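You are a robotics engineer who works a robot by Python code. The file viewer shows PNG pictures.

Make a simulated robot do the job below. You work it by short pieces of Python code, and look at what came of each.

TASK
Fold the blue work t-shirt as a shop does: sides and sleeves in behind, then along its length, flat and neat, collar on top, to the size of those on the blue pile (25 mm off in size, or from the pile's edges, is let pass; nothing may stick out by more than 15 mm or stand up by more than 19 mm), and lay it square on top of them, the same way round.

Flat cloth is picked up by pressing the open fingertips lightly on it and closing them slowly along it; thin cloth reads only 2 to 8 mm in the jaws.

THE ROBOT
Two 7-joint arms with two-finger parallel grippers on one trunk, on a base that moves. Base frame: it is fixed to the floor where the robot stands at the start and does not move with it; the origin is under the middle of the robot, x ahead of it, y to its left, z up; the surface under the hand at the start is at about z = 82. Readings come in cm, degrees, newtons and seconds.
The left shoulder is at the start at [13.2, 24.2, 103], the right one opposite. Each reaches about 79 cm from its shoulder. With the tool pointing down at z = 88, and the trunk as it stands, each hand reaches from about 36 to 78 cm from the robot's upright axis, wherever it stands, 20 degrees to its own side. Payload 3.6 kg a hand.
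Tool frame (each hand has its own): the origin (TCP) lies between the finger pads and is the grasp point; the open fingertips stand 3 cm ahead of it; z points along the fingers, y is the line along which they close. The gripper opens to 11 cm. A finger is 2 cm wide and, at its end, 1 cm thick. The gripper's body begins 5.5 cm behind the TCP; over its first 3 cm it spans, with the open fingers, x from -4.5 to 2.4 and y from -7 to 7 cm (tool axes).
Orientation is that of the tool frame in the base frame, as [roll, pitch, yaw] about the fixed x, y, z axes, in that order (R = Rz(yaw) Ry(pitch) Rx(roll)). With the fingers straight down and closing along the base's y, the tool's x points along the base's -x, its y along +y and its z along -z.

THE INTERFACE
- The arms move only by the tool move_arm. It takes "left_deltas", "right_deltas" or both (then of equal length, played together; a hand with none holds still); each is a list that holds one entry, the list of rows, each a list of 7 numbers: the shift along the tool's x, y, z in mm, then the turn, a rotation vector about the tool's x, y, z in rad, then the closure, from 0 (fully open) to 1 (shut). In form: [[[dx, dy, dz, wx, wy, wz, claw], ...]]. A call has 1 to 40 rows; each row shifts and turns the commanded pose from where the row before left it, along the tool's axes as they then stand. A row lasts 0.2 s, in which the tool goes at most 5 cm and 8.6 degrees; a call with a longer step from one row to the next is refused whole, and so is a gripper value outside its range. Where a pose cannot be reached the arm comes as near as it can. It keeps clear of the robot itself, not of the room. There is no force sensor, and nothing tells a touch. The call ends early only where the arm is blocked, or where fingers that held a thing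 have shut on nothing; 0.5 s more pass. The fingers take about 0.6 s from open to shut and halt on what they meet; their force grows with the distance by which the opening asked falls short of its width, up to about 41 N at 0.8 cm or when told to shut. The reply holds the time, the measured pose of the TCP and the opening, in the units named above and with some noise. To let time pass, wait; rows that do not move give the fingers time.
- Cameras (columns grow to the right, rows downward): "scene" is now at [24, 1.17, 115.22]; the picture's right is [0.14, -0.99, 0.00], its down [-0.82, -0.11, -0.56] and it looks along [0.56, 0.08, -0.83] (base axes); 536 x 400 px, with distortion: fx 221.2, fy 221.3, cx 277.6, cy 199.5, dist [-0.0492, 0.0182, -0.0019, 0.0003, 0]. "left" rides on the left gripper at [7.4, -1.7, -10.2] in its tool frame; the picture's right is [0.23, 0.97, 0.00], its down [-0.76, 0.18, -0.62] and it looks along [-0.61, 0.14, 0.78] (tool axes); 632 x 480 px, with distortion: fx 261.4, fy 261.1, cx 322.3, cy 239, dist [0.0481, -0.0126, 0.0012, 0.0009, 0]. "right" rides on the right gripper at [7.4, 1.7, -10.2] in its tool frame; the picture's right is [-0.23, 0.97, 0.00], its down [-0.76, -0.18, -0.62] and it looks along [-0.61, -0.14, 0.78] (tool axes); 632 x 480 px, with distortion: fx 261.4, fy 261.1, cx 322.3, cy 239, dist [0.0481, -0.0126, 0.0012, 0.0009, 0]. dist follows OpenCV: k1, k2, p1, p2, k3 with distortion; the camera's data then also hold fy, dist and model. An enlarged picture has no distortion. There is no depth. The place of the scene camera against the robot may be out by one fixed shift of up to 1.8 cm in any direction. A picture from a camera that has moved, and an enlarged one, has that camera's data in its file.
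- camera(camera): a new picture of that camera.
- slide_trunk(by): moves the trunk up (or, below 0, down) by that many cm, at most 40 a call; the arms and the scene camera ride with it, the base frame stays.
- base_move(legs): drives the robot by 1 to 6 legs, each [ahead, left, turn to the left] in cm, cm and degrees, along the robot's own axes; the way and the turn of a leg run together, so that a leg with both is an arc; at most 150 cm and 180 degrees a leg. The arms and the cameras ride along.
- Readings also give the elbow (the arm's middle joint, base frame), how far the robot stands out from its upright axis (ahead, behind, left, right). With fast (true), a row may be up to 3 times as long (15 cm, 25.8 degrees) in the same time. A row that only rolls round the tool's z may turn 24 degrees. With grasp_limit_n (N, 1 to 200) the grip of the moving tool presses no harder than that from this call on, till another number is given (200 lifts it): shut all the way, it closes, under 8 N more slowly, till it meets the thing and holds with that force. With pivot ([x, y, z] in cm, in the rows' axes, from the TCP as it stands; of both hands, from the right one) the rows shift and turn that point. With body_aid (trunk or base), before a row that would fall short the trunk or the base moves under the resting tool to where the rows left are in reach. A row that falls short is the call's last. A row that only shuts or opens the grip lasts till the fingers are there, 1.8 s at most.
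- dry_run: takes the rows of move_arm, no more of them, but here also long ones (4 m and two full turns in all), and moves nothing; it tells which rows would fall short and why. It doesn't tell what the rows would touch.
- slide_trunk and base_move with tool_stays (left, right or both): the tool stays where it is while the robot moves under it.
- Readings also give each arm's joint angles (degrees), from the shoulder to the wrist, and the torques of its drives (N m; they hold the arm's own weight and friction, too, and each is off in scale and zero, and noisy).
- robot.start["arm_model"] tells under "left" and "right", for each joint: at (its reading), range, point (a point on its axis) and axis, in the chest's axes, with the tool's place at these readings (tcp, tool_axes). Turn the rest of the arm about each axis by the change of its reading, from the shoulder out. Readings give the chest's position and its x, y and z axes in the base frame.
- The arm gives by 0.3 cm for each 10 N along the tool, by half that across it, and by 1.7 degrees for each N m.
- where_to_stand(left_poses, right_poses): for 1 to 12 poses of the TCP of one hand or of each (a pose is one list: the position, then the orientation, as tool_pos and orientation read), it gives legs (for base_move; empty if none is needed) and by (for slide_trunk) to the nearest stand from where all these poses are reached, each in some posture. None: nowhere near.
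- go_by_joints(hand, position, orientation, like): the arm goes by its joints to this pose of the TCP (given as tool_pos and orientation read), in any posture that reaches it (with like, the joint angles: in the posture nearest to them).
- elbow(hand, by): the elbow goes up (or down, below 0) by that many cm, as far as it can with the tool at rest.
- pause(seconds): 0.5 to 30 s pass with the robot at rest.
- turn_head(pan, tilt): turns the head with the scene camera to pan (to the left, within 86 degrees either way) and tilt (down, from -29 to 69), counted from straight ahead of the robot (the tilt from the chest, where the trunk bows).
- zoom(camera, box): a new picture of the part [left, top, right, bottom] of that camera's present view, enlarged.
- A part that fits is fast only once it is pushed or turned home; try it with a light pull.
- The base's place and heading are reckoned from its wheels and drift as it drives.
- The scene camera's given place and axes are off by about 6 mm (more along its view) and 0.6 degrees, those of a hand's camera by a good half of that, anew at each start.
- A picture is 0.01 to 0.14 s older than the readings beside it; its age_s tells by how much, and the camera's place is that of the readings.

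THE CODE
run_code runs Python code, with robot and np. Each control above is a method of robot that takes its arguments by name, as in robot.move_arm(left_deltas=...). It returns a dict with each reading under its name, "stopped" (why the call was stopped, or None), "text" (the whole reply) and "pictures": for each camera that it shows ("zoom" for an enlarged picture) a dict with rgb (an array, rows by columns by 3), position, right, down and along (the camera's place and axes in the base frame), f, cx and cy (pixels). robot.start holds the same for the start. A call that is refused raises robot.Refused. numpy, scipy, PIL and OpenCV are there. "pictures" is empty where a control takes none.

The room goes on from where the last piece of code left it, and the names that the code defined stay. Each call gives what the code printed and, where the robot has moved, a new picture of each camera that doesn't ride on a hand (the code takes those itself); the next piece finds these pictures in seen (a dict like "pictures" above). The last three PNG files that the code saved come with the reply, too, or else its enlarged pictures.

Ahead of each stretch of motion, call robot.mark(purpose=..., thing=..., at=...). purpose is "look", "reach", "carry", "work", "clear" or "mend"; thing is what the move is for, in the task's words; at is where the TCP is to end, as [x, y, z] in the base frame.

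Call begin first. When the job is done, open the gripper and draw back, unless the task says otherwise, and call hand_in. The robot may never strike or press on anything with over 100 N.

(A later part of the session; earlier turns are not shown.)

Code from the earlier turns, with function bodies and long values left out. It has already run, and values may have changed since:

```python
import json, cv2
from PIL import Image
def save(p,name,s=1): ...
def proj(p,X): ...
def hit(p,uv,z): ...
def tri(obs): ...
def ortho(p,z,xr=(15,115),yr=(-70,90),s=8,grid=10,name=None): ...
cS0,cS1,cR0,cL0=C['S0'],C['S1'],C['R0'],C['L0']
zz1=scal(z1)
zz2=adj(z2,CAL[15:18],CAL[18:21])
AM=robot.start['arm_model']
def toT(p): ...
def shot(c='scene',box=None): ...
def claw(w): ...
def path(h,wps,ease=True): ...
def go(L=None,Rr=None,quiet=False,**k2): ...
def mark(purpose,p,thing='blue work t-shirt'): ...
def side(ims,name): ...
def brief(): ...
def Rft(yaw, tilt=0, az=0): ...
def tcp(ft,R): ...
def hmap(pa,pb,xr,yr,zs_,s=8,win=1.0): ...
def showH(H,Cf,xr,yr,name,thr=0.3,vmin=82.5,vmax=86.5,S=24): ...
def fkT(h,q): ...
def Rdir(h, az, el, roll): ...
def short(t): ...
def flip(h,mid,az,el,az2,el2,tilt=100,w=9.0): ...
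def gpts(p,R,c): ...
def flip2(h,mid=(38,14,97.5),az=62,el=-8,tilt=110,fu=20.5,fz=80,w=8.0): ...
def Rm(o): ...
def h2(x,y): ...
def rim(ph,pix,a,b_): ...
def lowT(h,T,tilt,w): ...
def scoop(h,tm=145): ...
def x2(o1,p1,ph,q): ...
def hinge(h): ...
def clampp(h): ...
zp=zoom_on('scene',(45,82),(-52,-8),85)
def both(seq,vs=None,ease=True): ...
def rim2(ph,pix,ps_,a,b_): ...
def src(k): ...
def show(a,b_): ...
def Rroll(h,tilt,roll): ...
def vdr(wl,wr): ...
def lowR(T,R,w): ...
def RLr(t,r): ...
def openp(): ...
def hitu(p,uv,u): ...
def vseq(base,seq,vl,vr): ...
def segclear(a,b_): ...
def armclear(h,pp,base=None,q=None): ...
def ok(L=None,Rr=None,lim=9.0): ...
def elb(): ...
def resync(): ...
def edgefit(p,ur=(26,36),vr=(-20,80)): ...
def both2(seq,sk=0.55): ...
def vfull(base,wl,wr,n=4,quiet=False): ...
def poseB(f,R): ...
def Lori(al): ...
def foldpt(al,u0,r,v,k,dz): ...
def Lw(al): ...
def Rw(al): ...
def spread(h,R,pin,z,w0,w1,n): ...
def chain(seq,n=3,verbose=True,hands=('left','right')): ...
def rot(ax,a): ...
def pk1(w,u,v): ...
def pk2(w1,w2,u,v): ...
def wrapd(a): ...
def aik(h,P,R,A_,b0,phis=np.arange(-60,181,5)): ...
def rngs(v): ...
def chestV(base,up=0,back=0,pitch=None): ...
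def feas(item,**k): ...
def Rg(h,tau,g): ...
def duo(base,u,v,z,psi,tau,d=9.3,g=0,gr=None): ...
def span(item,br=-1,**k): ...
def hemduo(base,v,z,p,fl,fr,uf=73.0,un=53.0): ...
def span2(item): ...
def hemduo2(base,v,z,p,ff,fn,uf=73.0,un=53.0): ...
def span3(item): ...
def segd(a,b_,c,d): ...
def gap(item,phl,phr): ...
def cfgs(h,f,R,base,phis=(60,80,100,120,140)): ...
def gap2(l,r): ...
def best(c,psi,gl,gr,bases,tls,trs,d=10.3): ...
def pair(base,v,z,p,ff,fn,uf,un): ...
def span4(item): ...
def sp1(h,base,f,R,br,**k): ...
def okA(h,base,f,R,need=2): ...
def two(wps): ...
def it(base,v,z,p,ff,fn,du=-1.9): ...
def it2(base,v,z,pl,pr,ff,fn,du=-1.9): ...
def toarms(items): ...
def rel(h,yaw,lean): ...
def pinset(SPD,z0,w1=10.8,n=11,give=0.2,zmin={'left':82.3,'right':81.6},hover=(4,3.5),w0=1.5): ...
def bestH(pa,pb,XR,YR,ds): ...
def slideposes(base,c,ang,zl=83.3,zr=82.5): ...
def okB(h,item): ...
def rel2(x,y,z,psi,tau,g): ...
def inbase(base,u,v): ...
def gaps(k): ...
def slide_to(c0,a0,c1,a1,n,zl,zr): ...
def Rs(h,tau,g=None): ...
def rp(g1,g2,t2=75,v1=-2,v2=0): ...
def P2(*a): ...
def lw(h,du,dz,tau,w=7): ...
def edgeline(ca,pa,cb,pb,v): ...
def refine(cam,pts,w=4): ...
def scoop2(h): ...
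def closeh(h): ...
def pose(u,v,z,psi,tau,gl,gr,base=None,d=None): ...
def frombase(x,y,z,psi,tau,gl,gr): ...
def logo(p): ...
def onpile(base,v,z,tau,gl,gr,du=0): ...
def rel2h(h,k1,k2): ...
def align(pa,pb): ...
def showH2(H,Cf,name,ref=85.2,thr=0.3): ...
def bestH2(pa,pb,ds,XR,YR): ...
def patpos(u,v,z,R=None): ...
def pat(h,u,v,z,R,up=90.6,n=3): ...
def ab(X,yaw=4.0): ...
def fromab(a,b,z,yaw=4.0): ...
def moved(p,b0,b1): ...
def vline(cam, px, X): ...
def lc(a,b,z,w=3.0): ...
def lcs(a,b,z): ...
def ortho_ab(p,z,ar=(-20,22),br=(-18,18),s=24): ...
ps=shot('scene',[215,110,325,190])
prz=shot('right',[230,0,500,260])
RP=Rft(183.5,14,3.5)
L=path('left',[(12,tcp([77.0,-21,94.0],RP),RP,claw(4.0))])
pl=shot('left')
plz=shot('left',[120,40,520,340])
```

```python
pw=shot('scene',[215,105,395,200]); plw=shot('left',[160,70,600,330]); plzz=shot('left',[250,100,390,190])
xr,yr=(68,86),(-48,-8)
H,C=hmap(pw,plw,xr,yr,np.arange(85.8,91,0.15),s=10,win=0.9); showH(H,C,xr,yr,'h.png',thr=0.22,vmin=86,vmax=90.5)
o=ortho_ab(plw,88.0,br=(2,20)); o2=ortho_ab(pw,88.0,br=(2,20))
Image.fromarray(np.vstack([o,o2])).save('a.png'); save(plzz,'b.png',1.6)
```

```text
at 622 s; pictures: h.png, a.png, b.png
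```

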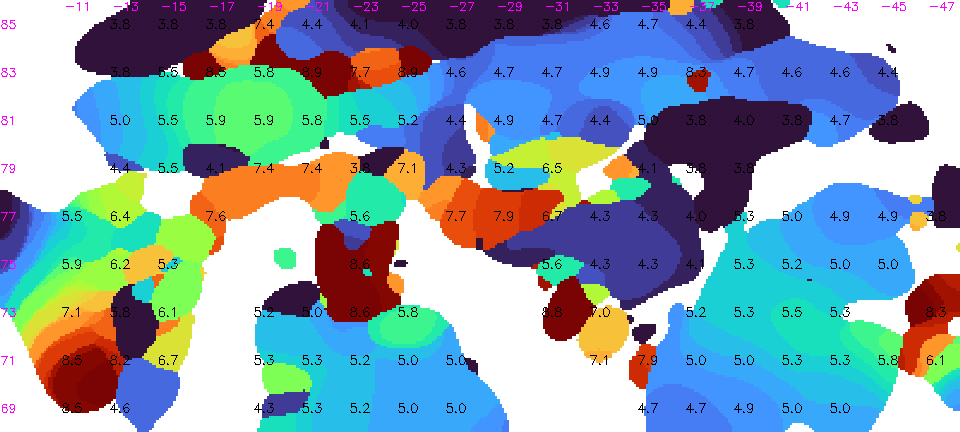

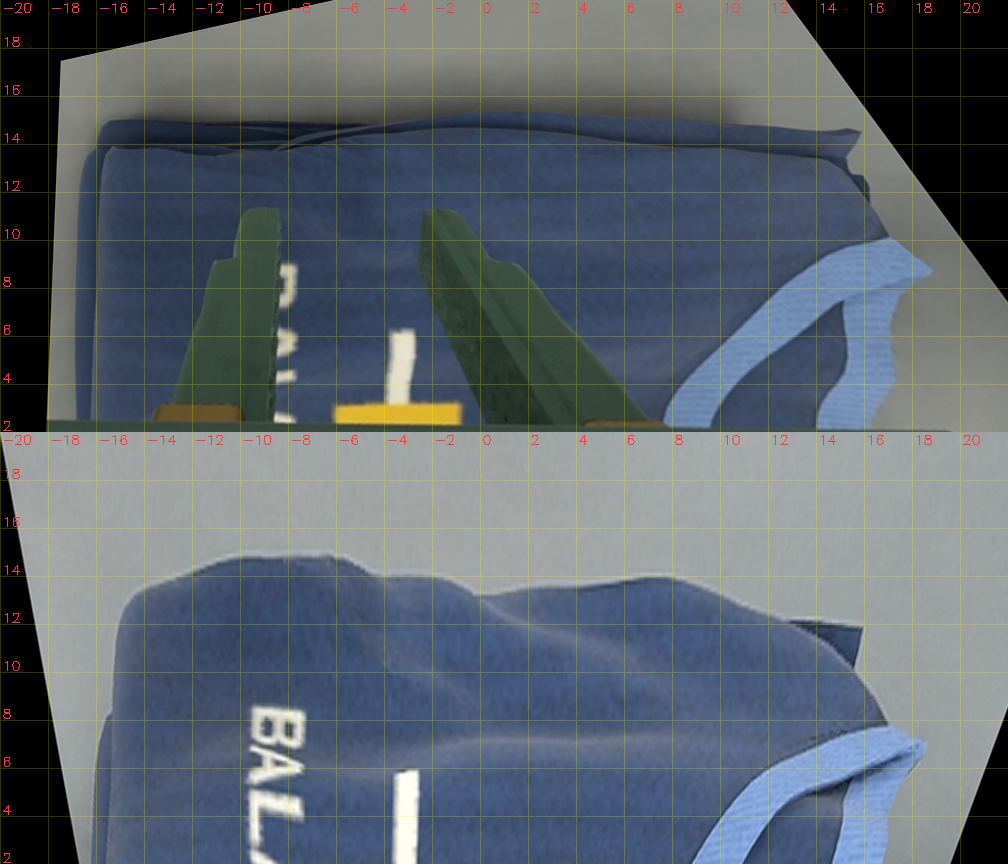

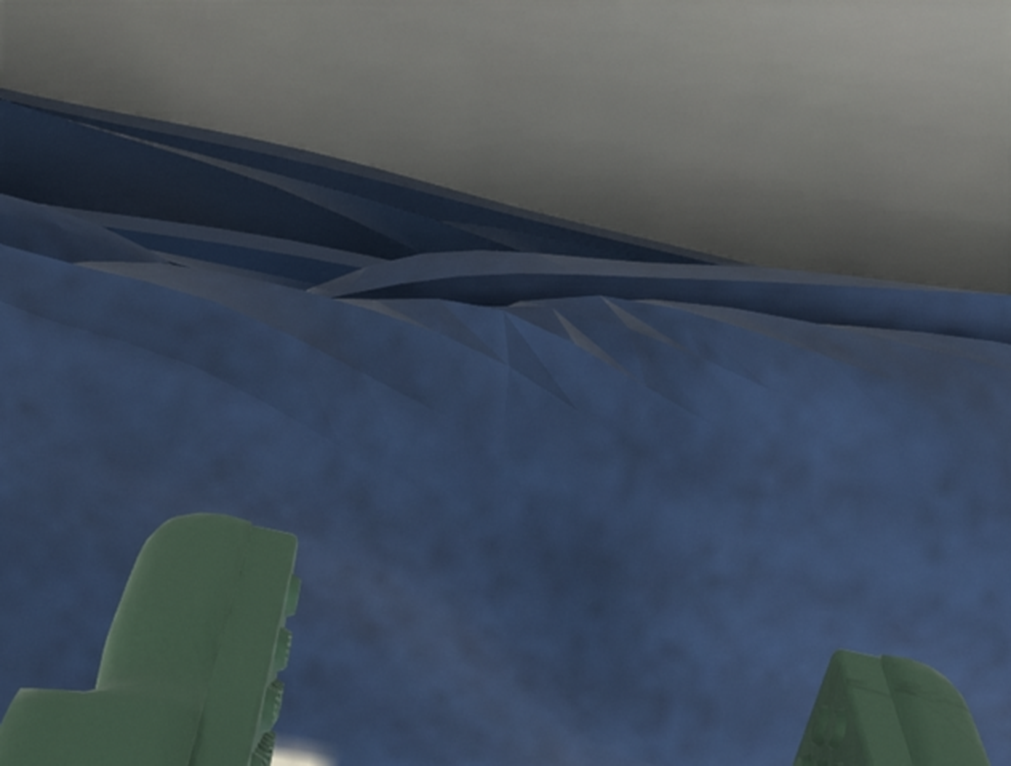

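```python
pf0=shot('scene',[215,110,325,190])
def lp(a,b,z,w=None,R=None):
    R=RP if R is None else R
    return tcp(fromab(a,b,z),R),R,(None if w is None else claw(w))
L=path('left',[(3,*lp(-8.0,12.0,89.8,3.2)),(4,*lp(-8.5,12.6,86.85,3.2)),(2,None,None,None),(4,*lp(-8.5,12.6,92.5,3.2))])
if ok(L,None):
    mark('work',L[7][0]); go(L,None,quiet=True); brief()
pf=shot('scene',[215,110,325,190]); plw=shot('left',[160,40,600,330]); prz=shot('right',[230,0,500,260])
side([pf0['rgb'],pf['rgb']],'a.png'); save(plw,'b.png',1.6); save(prz,'c.png',1.6)
```

```text
left arm axis clearance 15.5 end elbow [ 50.69  -3.51 104.17]
l z=95.43 cmd=95.41 w=3.19 tq=[25.37, -0.33, 4.19, 2.33, -0.07, 0.27] | r z=93.38 cmd=93.39 w=3.0 tq=[14.49, 4.36, 5.39, 3.13, 0.87, 0.71]
at 625 s; pictures: scene, a.png, b.png, c.png
```

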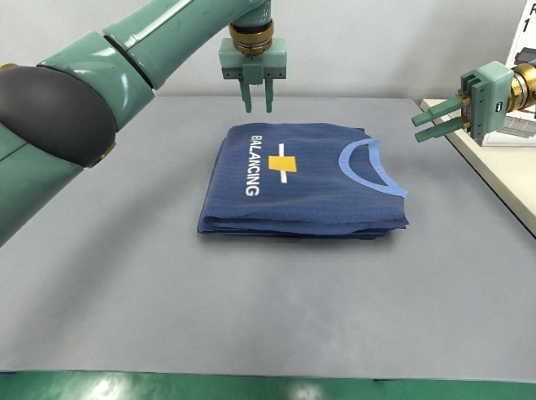

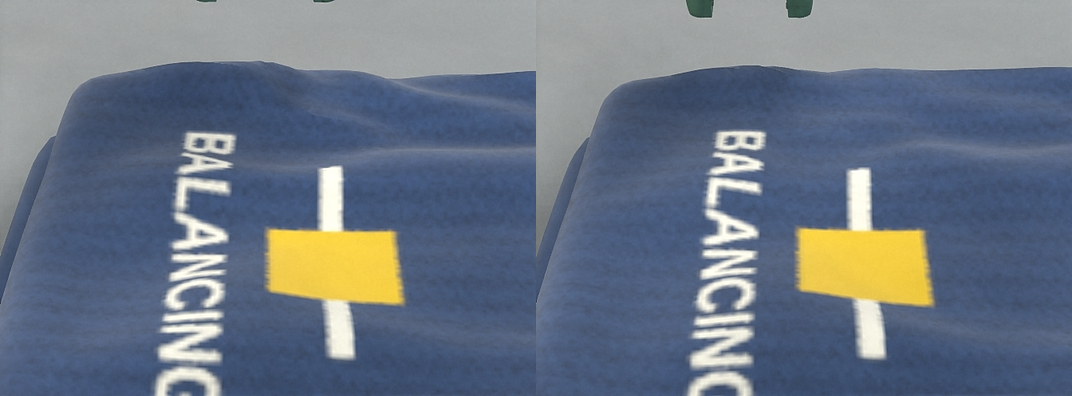

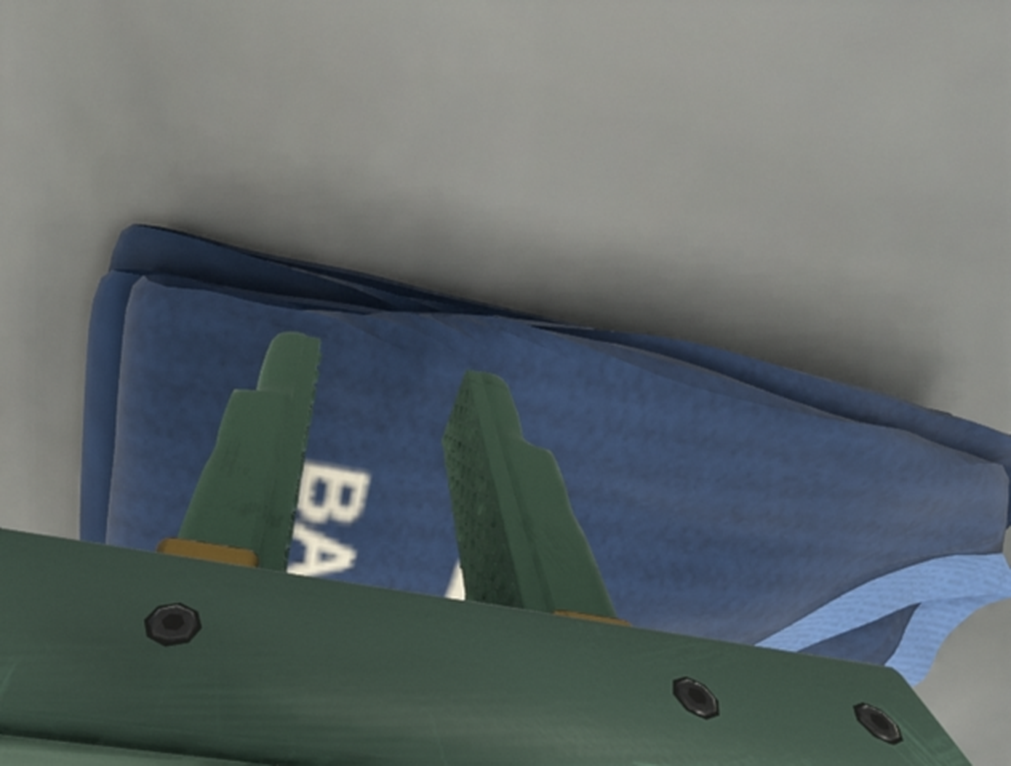

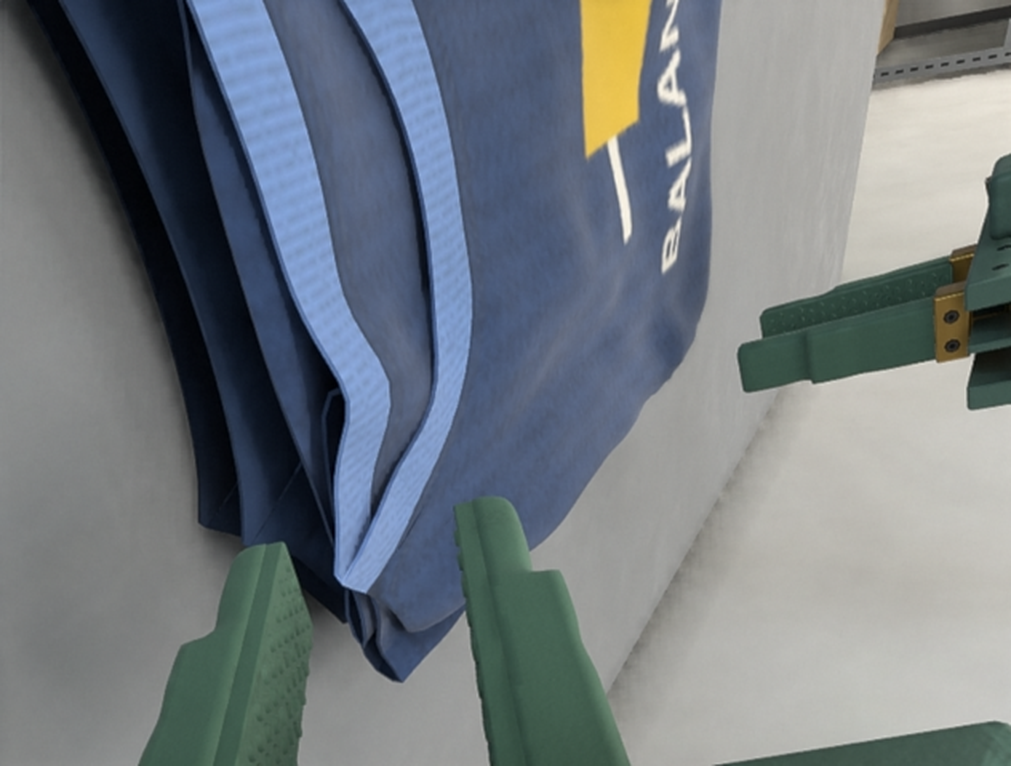

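```python
pw=shot('scene',[190,95,425,270]); pw2=shot('scene',[215,105,395,200]); plf=shot('left',[140,70,632,330])
o=ortho_ab(plf,87.5,br=(2,20)); o2=ortho_ab(pw2,88.0,br=(2,20))
Image.fromarray(np.vstack([o,o2])).save('a.png'); ps2=shot('scene',[200,100,420,265]); save(ps2,'b.png',2)
Image.fromarray(ortho_ab(pw,87.2)).save('c.png'); print(plf['position'],ab(plf['position']))
```

```text
[ 82.33 -16.58 107.16] [-10.29  16.59]
at 625 s; pictures: a.png, b.png, c.png
```

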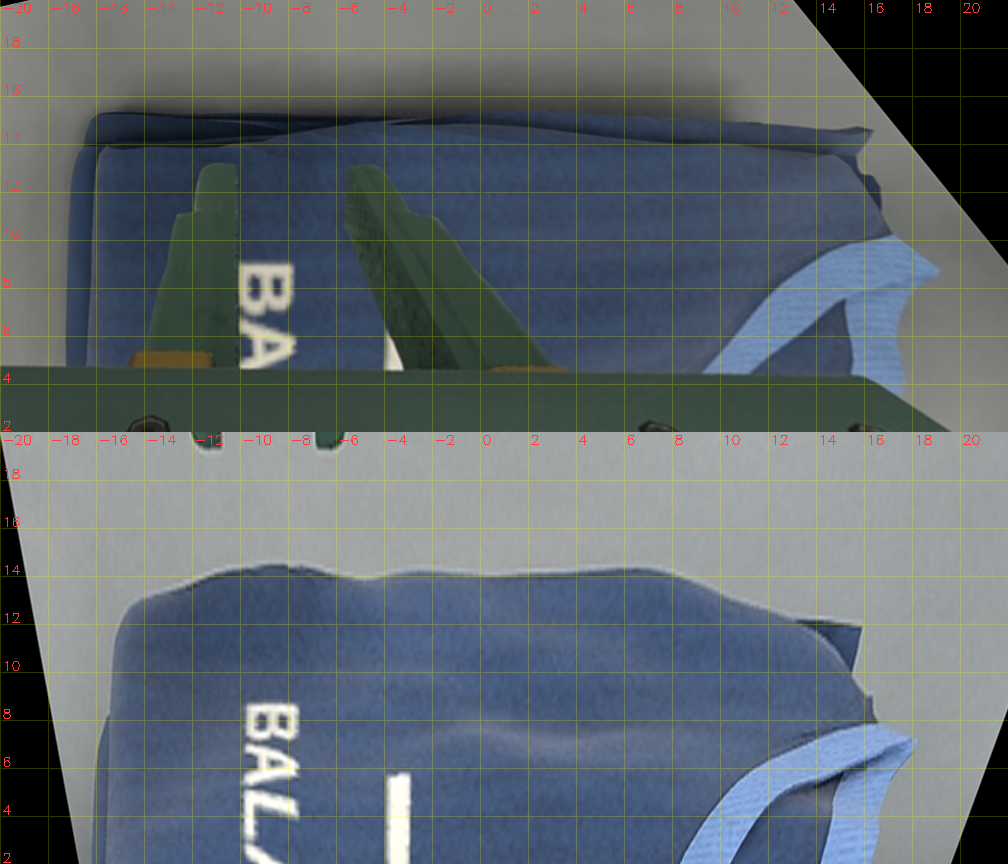

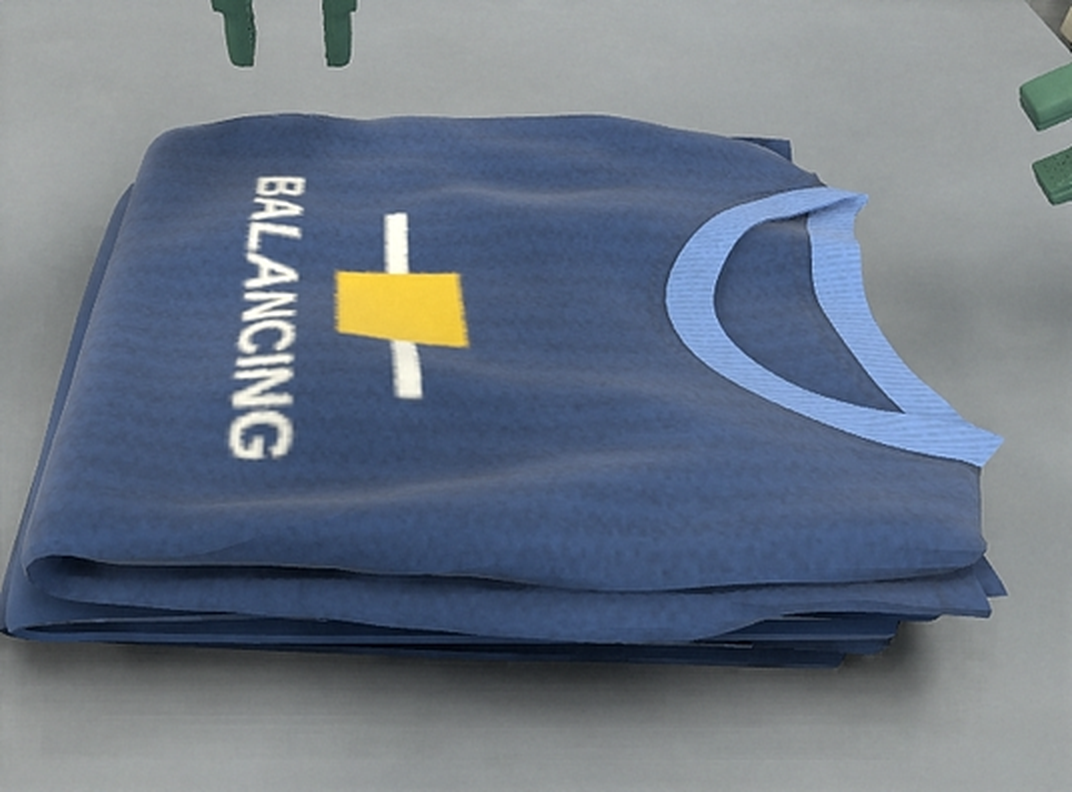

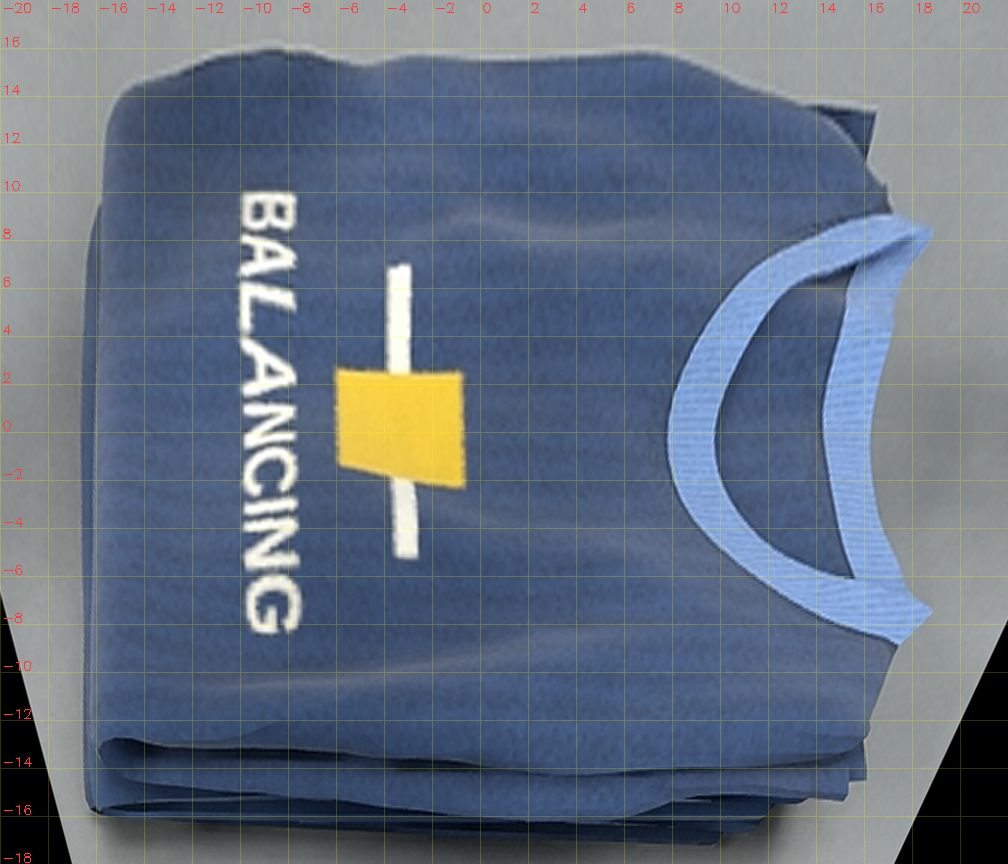

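```python
pA=shot('left',[190,60,520,300])
L=path('left',[(6,*lp(1.5,12.4,92.5,4.0))])
if ok(L,None):
    mark('reach',L[-1][0]); go(L,None,quiet=True); brief()
pB=shot('left',[60,30,460,300]); pB2=shot('left',[220,60,600,330])
xr,yr=(70,86),(-48,-8)
H,C=hmap(pA,pB,xr,yr,np.arange(85.8,90.5,0.1),s=12,win=0.7); showH(H,C,xr,yr,'a.png',thr=0.3,vmin=86,vmax=89.5)
H2,C2=hmap(plf,pB2,xr,yr,np.arange(85.8,90.5,0.1),s=12,win=0.7); showH(H2,C2,xr,yr,'b.png',thr=0.3,vmin=86,vmax=89.5)
save(shot('left'),'c.png',1.6)
```

```text
left hand would fall short: row 5, 6 (row 5: joint 2 at its end (1 is at the shoulder); short by 1.0 cm and 0.0 degrees; the last pose is in reach with the trunk moved by -10.0 cm; with body_aid the robot looks for a place from which the rows are in reach)
left arm axis clearance 18.2 end elbow [ 48.08 -13.95 107.75]
at 625 s; pictures: scene, a.png, b.png, c.png
```

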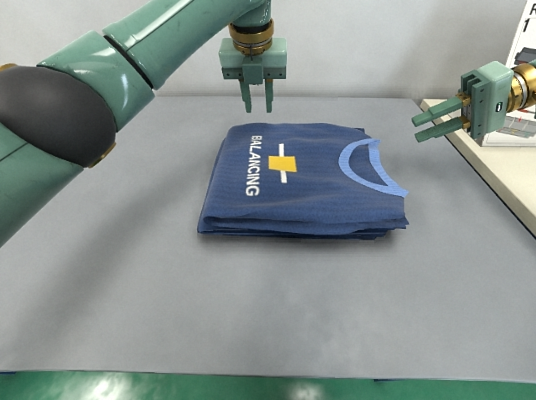

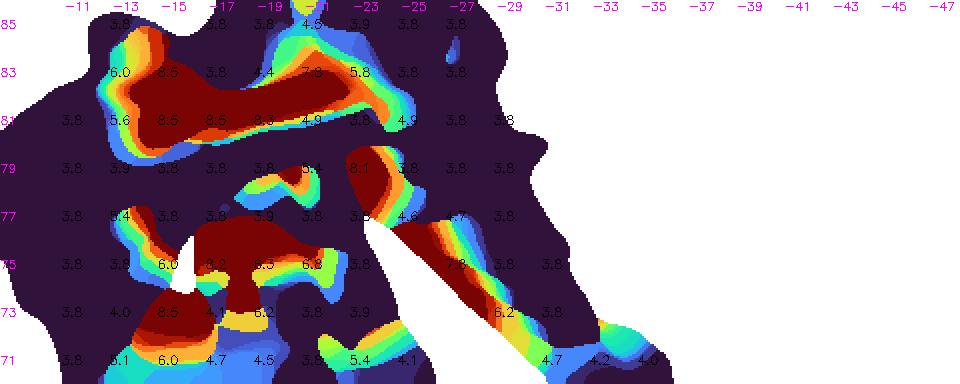

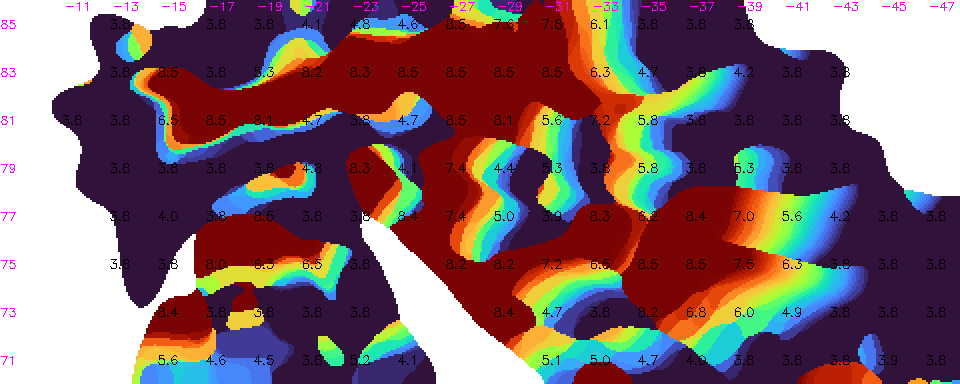

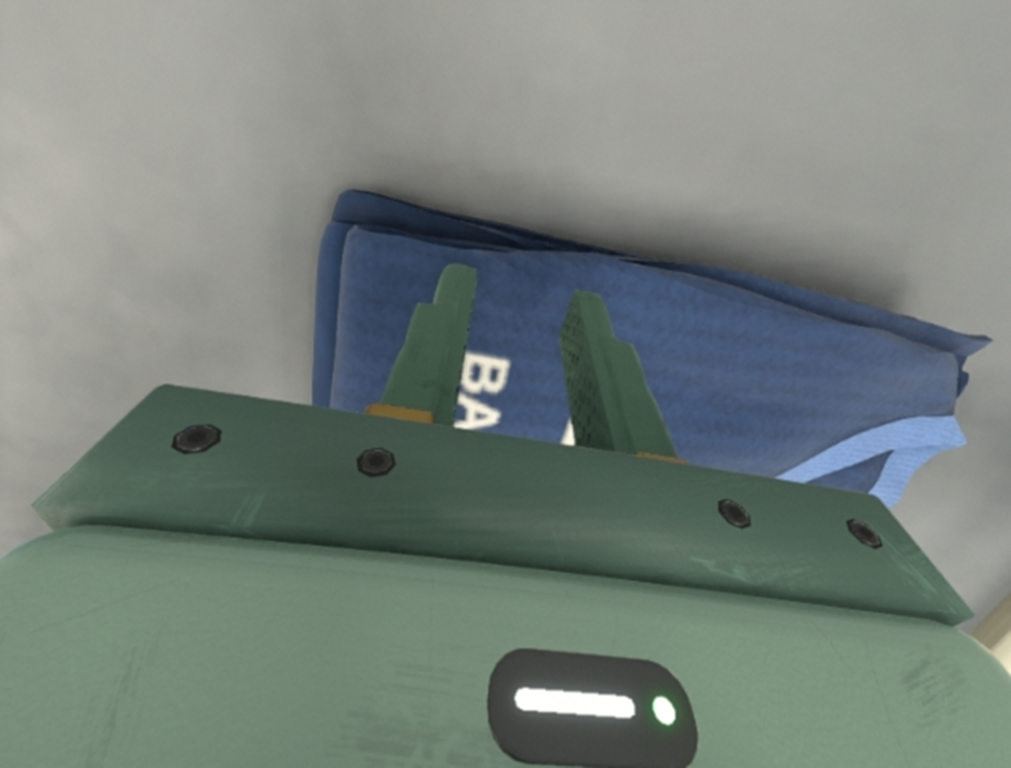

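```python
for tilt,az,a in [(24,3.5,1.5),(24,3.5,4.5),(30,3.5,4.5),(26,-15,4.5)]:
    R=Rft(183.5+(az-3.5),tilt,az)
    L=path('left',[(7,*lp(a,12.4,92.3,4.0,R)),(5,*lp(a,12.4,87.0,4.0,R))])
    print(tilt,az,a,np.round(R[:,1],2),np.round(R[:,2],2),ok(L,None))
```

```text
left arm axis clearance 14.2 end elbow [ 49.97  -9.07 101.53]
24 3.5 1.5 [ 0.06 -1.    0.  ] [ 0.41  0.02 -0.91] True
left arm axis clearance 15.7 end elbow [ 48.83 -13.09 103.24]
24 3.5 4.5 [ 0.06 -1.    0.  ] [ 0.41  0.02 -0.91] True
left arm axis clearance 13.8 end elbow [ 49.57 -10.65 101.34]
30 3.5 4.5 [ 0.06 -1.    0.  ] [ 0.5   0.03 -0.87] True
left arm axis clearance 13.4 end elbow [ 49.94  -9.01 100.76]
26 -15 4.5 [-0.26 -0.97 -0.  ] [ 0.42 -0.11 -0.9 ] True
at 625 s; pictures: scene
```

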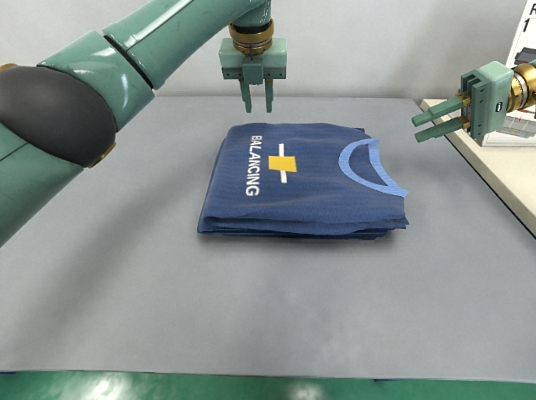

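```python
RP2=Rft(183.5,24,3.5)
L=path('left',[(7,*lp(3.5,12.4,92.3,4.0,RP2))])
if ok(L,None):
    mark('reach',L[-1][0]); go(L,None,quiet=True); brief(); elb()
    pB=shot('left',[20,60,400,330]); pB2=shot('left',[220,80,600,350])
    xr,yr=(66,86),(-48,-8)
    H,C=hmap(pA,pB,xr,yr,np.arange(85.8,90.5,0.1),s=12,win=0.7); showH(H,C,xr,yr,'a.png',thr=0.3,vmin=86,vmax=89.5)
    H2,C2=hmap(plf,pB2,xr,yr,np.arange(85.8,90.5,0.1),s=12,win=0.7); showH(H2,C2,xr,yr,'b.png',thr=0.3,vmin=86,vmax=89.5)
    pBf=shot('left'); save(pBf,'c.png',1.6)
```

```text
left arm axis clearance 17.5 end elbow [ 48.75 -12.91 105.65]
l z=94.99 cmd=95.04 w=4.09 tq=[24.09, 1.09, 3.26, 2.13, -0.12, 0.23] | r z=93.38 cmd=93.39 w=3.0 tq=[14.95, 4.19, 5.48, 3.24, 0.86, 0.69]
elbows [ 48.77 -12.67 105.4 ] [ 44.41 -71.72  95.41] [111.2, -18.2, -64.2, 34.2, 87.3, -109.3, -97.3] [82.9, 49.6, -41.0, 69.2, 154.6, -111.6, 56.7]
at 627 s; pictures: scene, a.png, b.png, c.png
```

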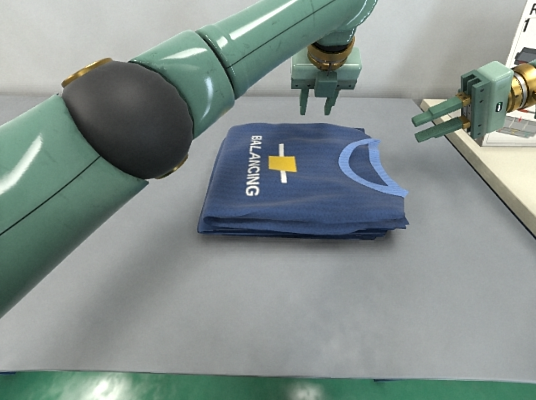

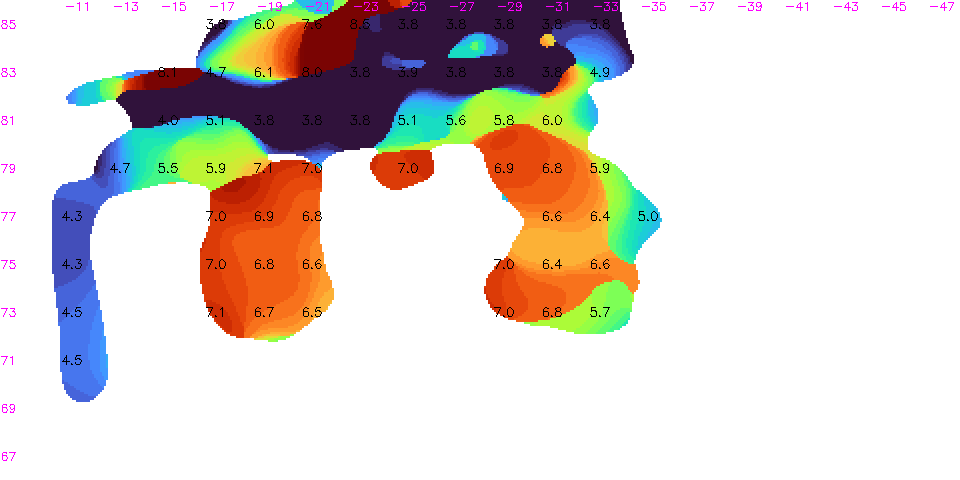

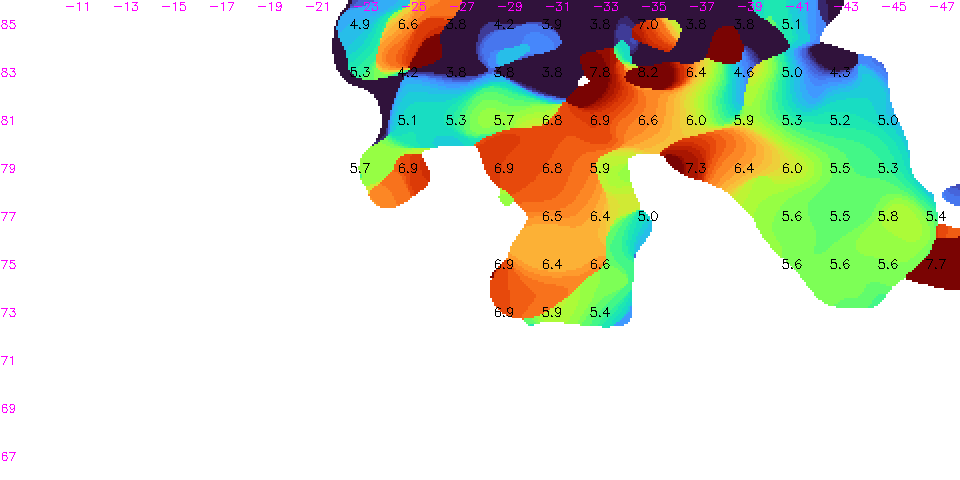

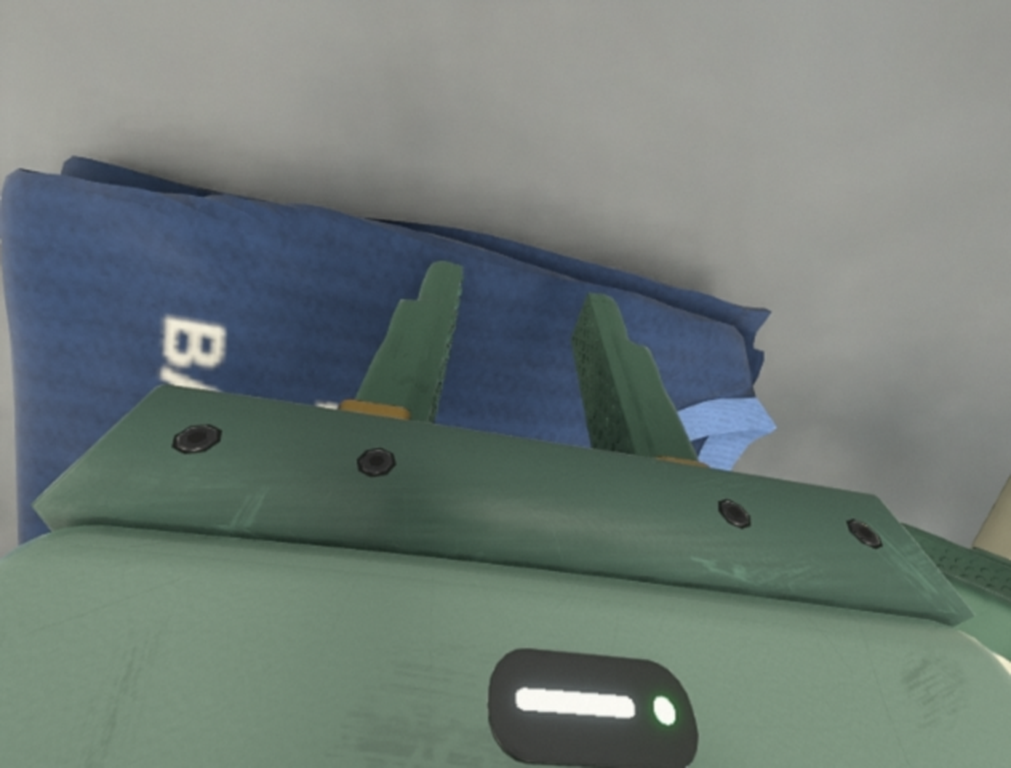

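```python
pS=shot('scene',[215,110,325,190]); pS2=shot('scene',[300,110,410,190]); pR=shot('right',[330,40,500,200])
xr,yr=(66,84),(-30,-12)
zs=np.arange(86.0,90.0,0.1)
for nm,a_,b_ in [('S-A',pS,pA),('S-B',pS,pB),('A-B',pA,pB),('S-R',pS,pR),('A-R',pA,pR),('B-R',pB,pR)]:
    best=[]
    for z in zs:
        fa=ortho(a_,z,xr=(72.5,76.5),yr=(-21.5,-16.5),s=20,grid=0).mean(2); fb=ortho(b_,z,xr=(72.5,76.5),yr=(-21.5,-16.5),s=20,grid=0).mean(2)
        best.append(np.corrcoef(fa.ravel(),fb.ravel())[0,1])
    print(nm,'z %.1f'%zs[np.nanargmax(best)],'c %.2f'%np.nanmax(best))
ims=[ortho(p,87.8,xr=(70,82),yr=(-27,-11),s=28,grid=2) for p in (pS,pA,pB,pR)]
Image.fromarray(np.vstack([np.hstack(ims[:2]),np.hstack(ims[2:])])).save('a.png')
for p in (pS,pA,pB,pR): print(p['position'])
```

```text
S-A z 87.8 c 0.60
S-B z 87.8 c 0.42
A-B z 88.9 c 0.90
S-R z 89.5 c 0.50
A-R z 87.5 c 0.55
B-R z 87.2 c 0.83
[ 32.36 -25.89 114.8 ]
[ 82.33 -16.58 107.16]
[ 80.35 -28.7  107.36]
[ 64.56 -60.54 100.21]
at 627 s; pictures: a.png
```

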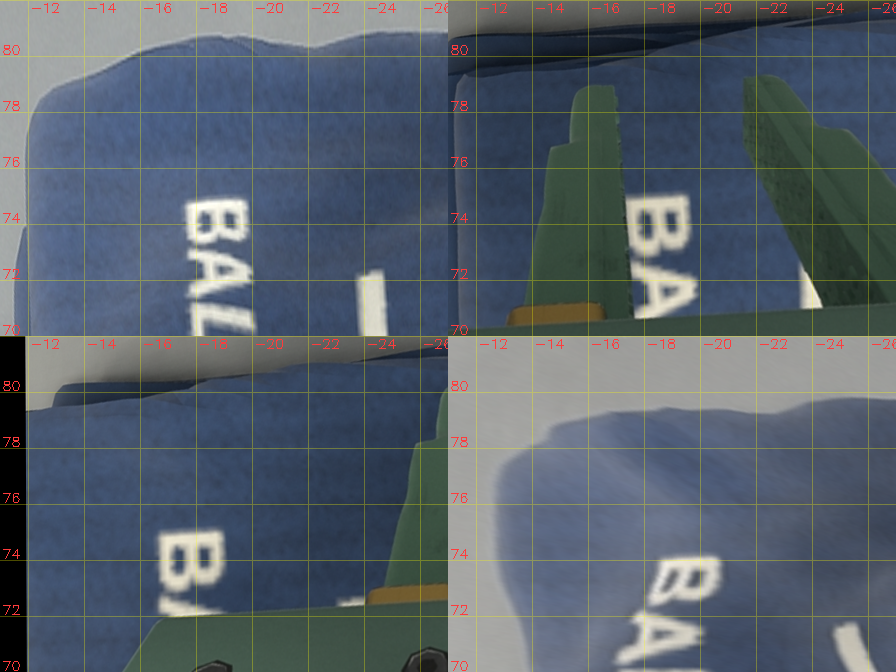

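```python
cands=[]
for k,v in list(globals().items()):
    if isinstance(v,dict) and 'rgb' in v and 'position' in v:
        uv=proj(v,np.array([66.5,-28,85.5])); H_,W_=v['rgb'].shape[:2]
        if np.isfinite(uv).all() and -100<uv[0]<W_+100 and -100<uv[1]<H_+100: cands.append(k)
print(len(cands),cands)
th=[]
for k in cands[:70]:
    im=cv2.resize(globals()[k]['rgb'],(190,142)).copy(); cv2.putText(im,k,(2,14),0,.5,(255,0,0),2); th.append(im)
while len(th)%7: th.append(np.zeros_like(th[0]))
Image.fromarray(np.vstack([np.hstack(th[i:i+7]) for i in range(0,len(th),7)])).save('a.png')
import glob; print(glob.glob('*.p*'))
```

```text
51 ['p', 'S0', 'L0', 'R0', 'z1', 'zf', 'pr', 'cS0', 'cS1', 'cR0', 'cL0', 'zz1', 'zz2', 'rr', 'l', 'pR', 'pl', 'zl', 'ps', 'z0', 'b_', 'zA', 'zp', 's2', 's1', 'zr0', 'l0', 'zr1', 'ra', 'za', 'zb', 'sa', 'pl_ref', 'ps_ref', 'ps2', 'pw', 'a_', 'pz2', 'plz', 'prz', 'pf', 'plw', 'pf0', 'pw2', 'plf', 'pA', 'pB', 'pB2', 'pBf', 'pS', 'pS2']
['old1.png', 'r.png', 'old2.png', 'a.png', 'o0.png', 'c.png', 's.png', 'h.png', 'scene.png', 'p.png', 'z1.png', 'h2.png', 's1.png', 'o1.png', 'l.png', 'z.png', 'hm.png', 'left.png', 'old3.png', 'o2.png', 'z2.png', 'o.png', 'f.png', 'b.png', 'right.png']
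at 627 s; pictures: a.png
```

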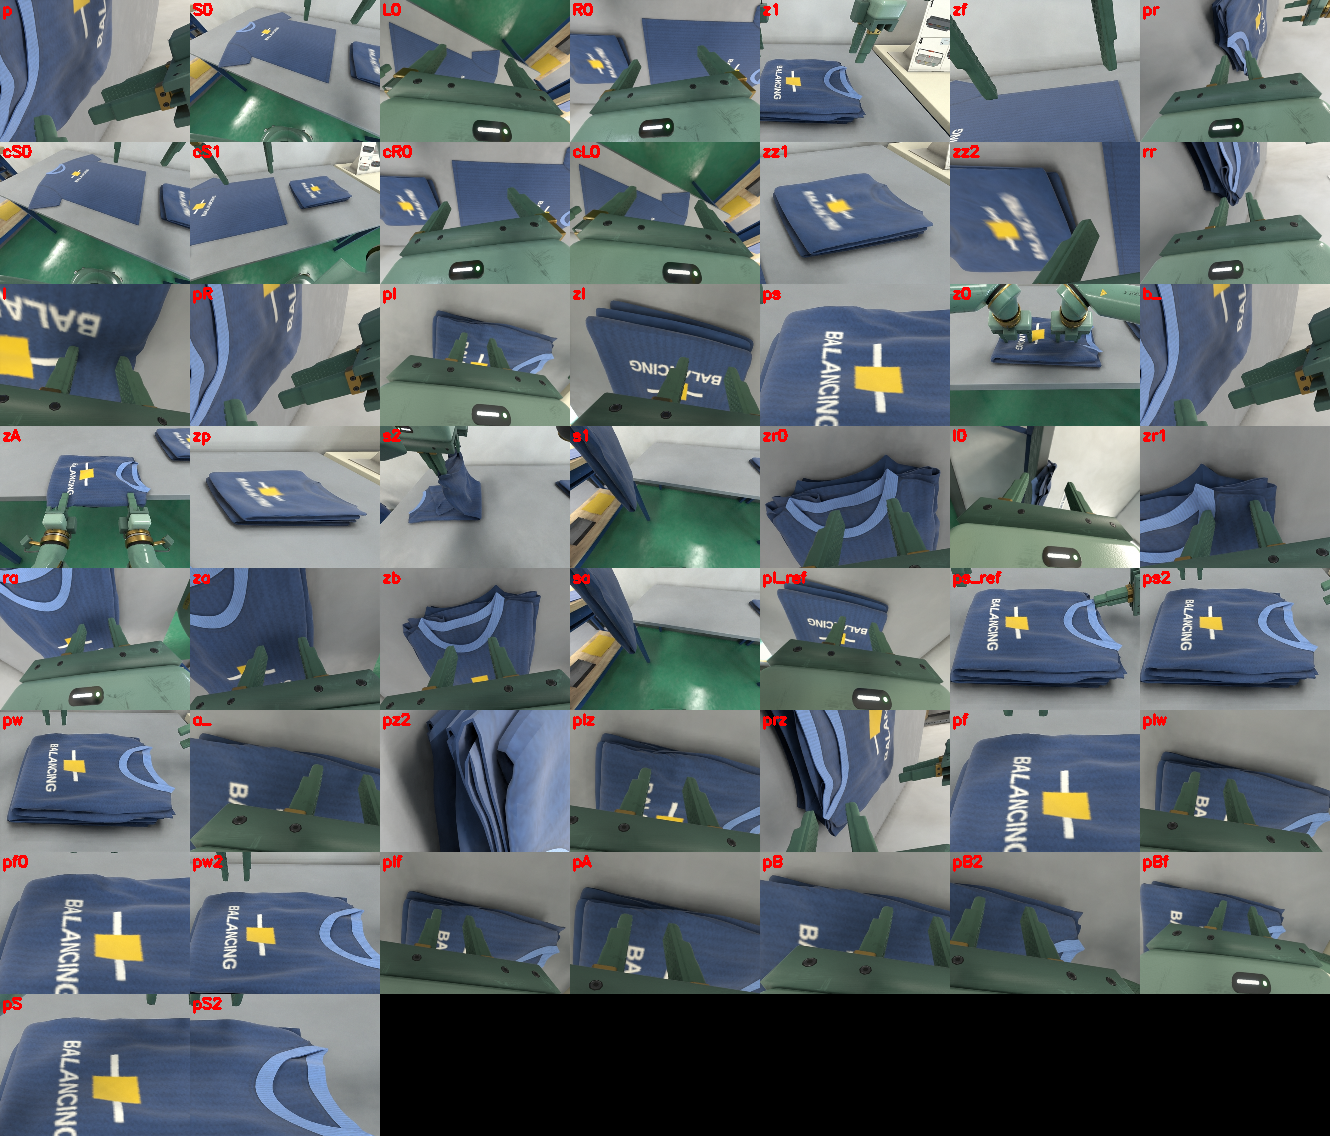

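```python
print(zp['position'],zz1['position'],cS1['position'],cR0['position'],zz2['position'])
Image.fromarray(ortho_ab(zp,85.0,ar=(-22,22),br=(-18,18),s=22)).save('a.png')
q=zz1
if abs(ab(hit(q,logo(q),85.5))[0]+4)>3: q=toT(zz1)
print(ab(hit(q,logo(q),85.5)),ab(hit(zp,logo(zp),85.5)))
Image.fromarray(ortho_ab(q,85.0,ar=(-22,22),br=(-18,18),s=22)).save('b.png')
pE=shot('left',[0,60,520,330])
Image.fromarray(np.vstack([ortho_ab(pE,86.5,br=(8,18),s=26),ortho_ab(plf,86.5,br=(8,18),s=26),ortho_ab(plf,84.8,br=(8,18),s=26)])).save('c.png')
```

```text
[  1.34  19.01 115.34] [ 23.02  -5.03 114.66] [ 23.02  -5.03 114.66] [ 39.65  -4.92 117.79] [ 39.68  -4.91 117.78]
[-0.99 -4.06] [-1.94 -3.2 ]
at 627 s; pictures: a.png, b.png, c.png
```

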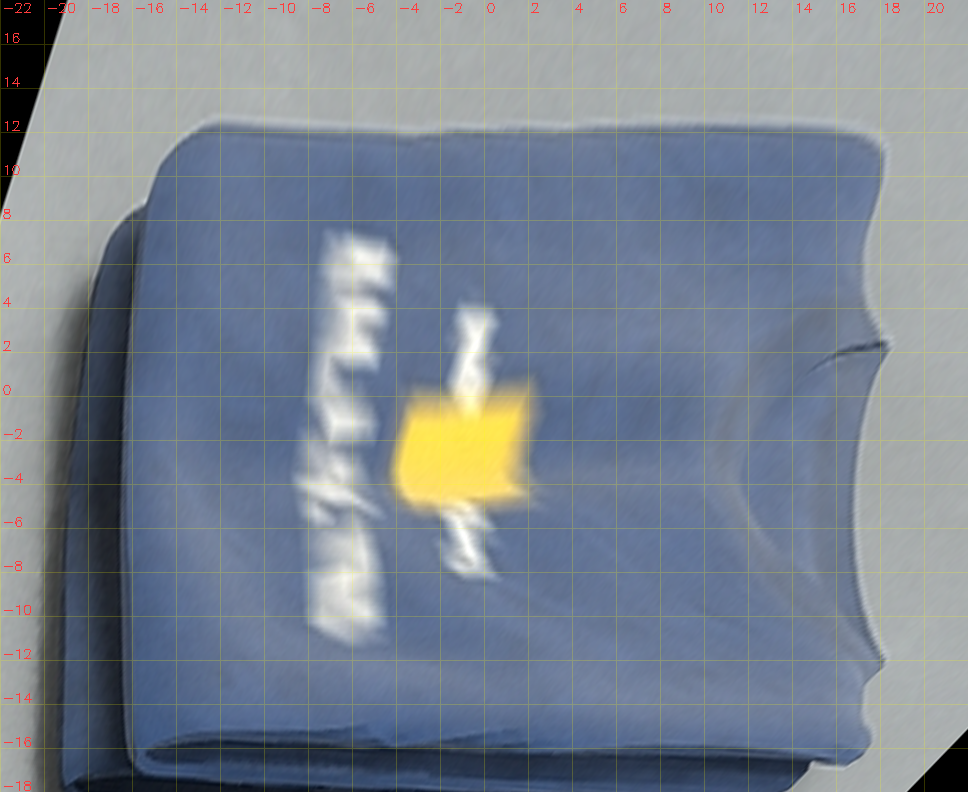

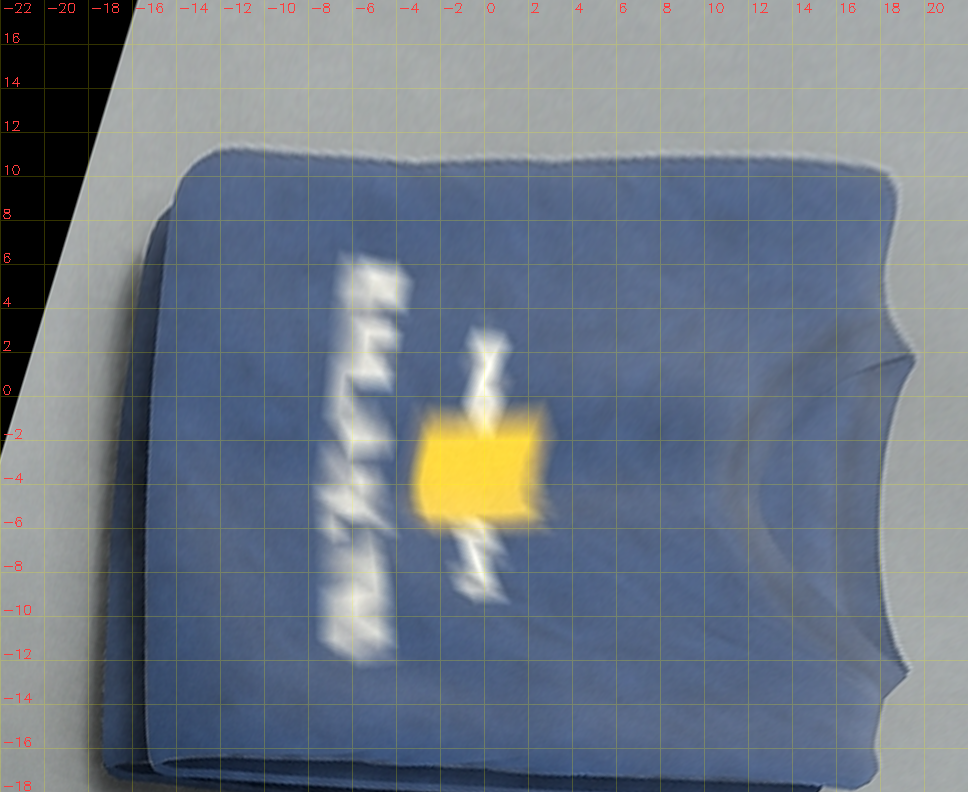

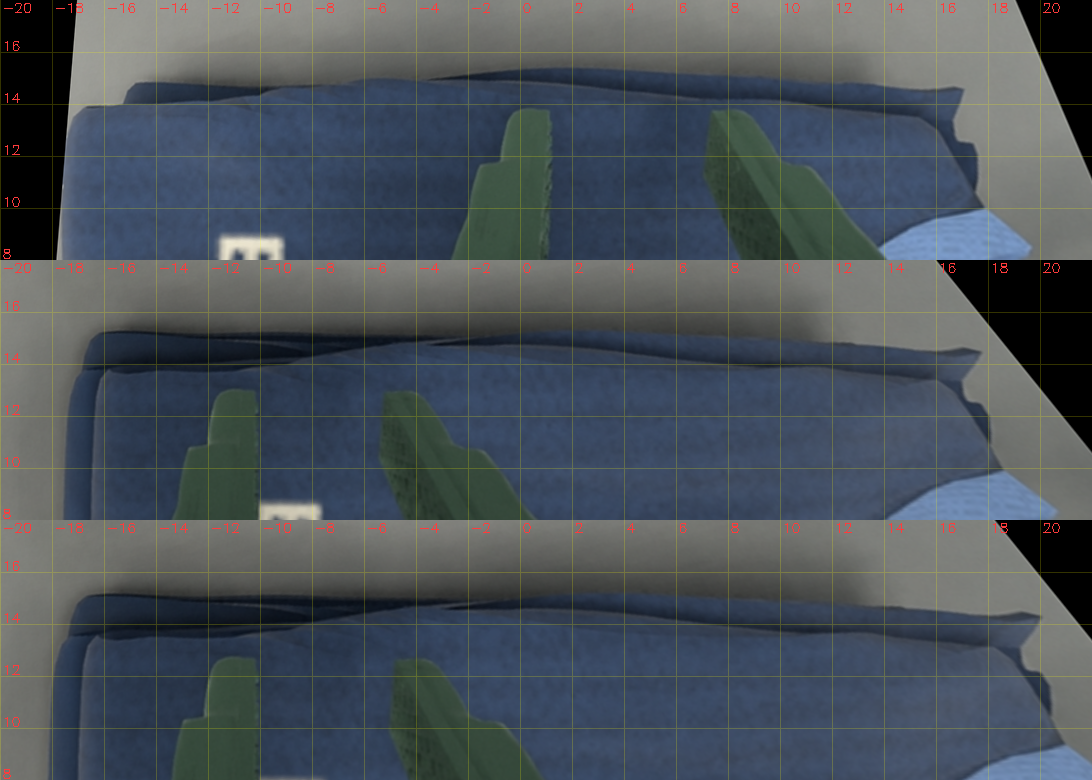

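```python
RP3=Rft(183.5,14,3.5)
L=path('left',[(4,*lp(1.0,4.0,95.0,4.0,RP2)),(8,*lp(-3.0,-19.5,94.0,4.0,RP3))])
if ok(L,None,lim=11):
    mark('look',L[-1][0]); go(L,None); elb()
    pN=shot('left'); pNz=shot('left',[40,20,600,330]); print(pN['position'],ab(pN['position']))
    save(pN,'a.png',1.6)
    Image.fromarray(np.vstack([ortho_ab(pNz,86.5,br=(-20,-6),s=26),ortho_ab(pNz,84.8,br=(-20,-6),s=26)])).save('b.png')
    Image.fromarray(ortho_ab(pN,87.3,br=(-20,18),s=24)).save('c.png')
```

```text
left arm axis clearance 16.8 end elbow [ 49.37   0.88 111.34]
left [ 46.14 -26.27  96.82] z [ 0.25  0.01 -0.97] x [0.97 0.06 0.25] w 4.09 q [125.7, 8.4, -78.2, 120.3, 140.9, -122.7, -24.8] tq [15.79, 1.35, 5.99, -1.54]
right [ 72.01 -52.79  93.37] z [-0.    0.84 -0.55] x [-1.   -0.02 -0.03] w 3.0 q [82.9, 49.6, -41.0, 69.4, 154.6, -111.5, 56.8] tq [14.87, 4.86, 5.73, 3.22]
base [  7.99 -27.35   3.5 ] chest [ 19.15 -26.58 103.33] [0.9289, -0.1904, -0.3177] trunk [-14.7, 61.6] stopped None t 630.4
left meas-cmd [ 0.02  0.15 -0.09] [-0.17 -0.41  0.05]
right meas-cmd [-0.08  0.08 -0.02] [-0.13 -0.17 -0.29]
elbows [ 48.88   1.36 112.5 ] [ 44.39 -71.74  95.3 ] [125.7, 8.4, -78.2, 120.3, 140.9, -122.7, -24.8] [82.9, 49.6, -41.0, 69.4, 154.6, -111.5, 56.8]
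[ 50.67 -24.17 108.57] [ -4.93 -15.52]
at 630 s; pictures: scene, a.png, b.png, c.png
```

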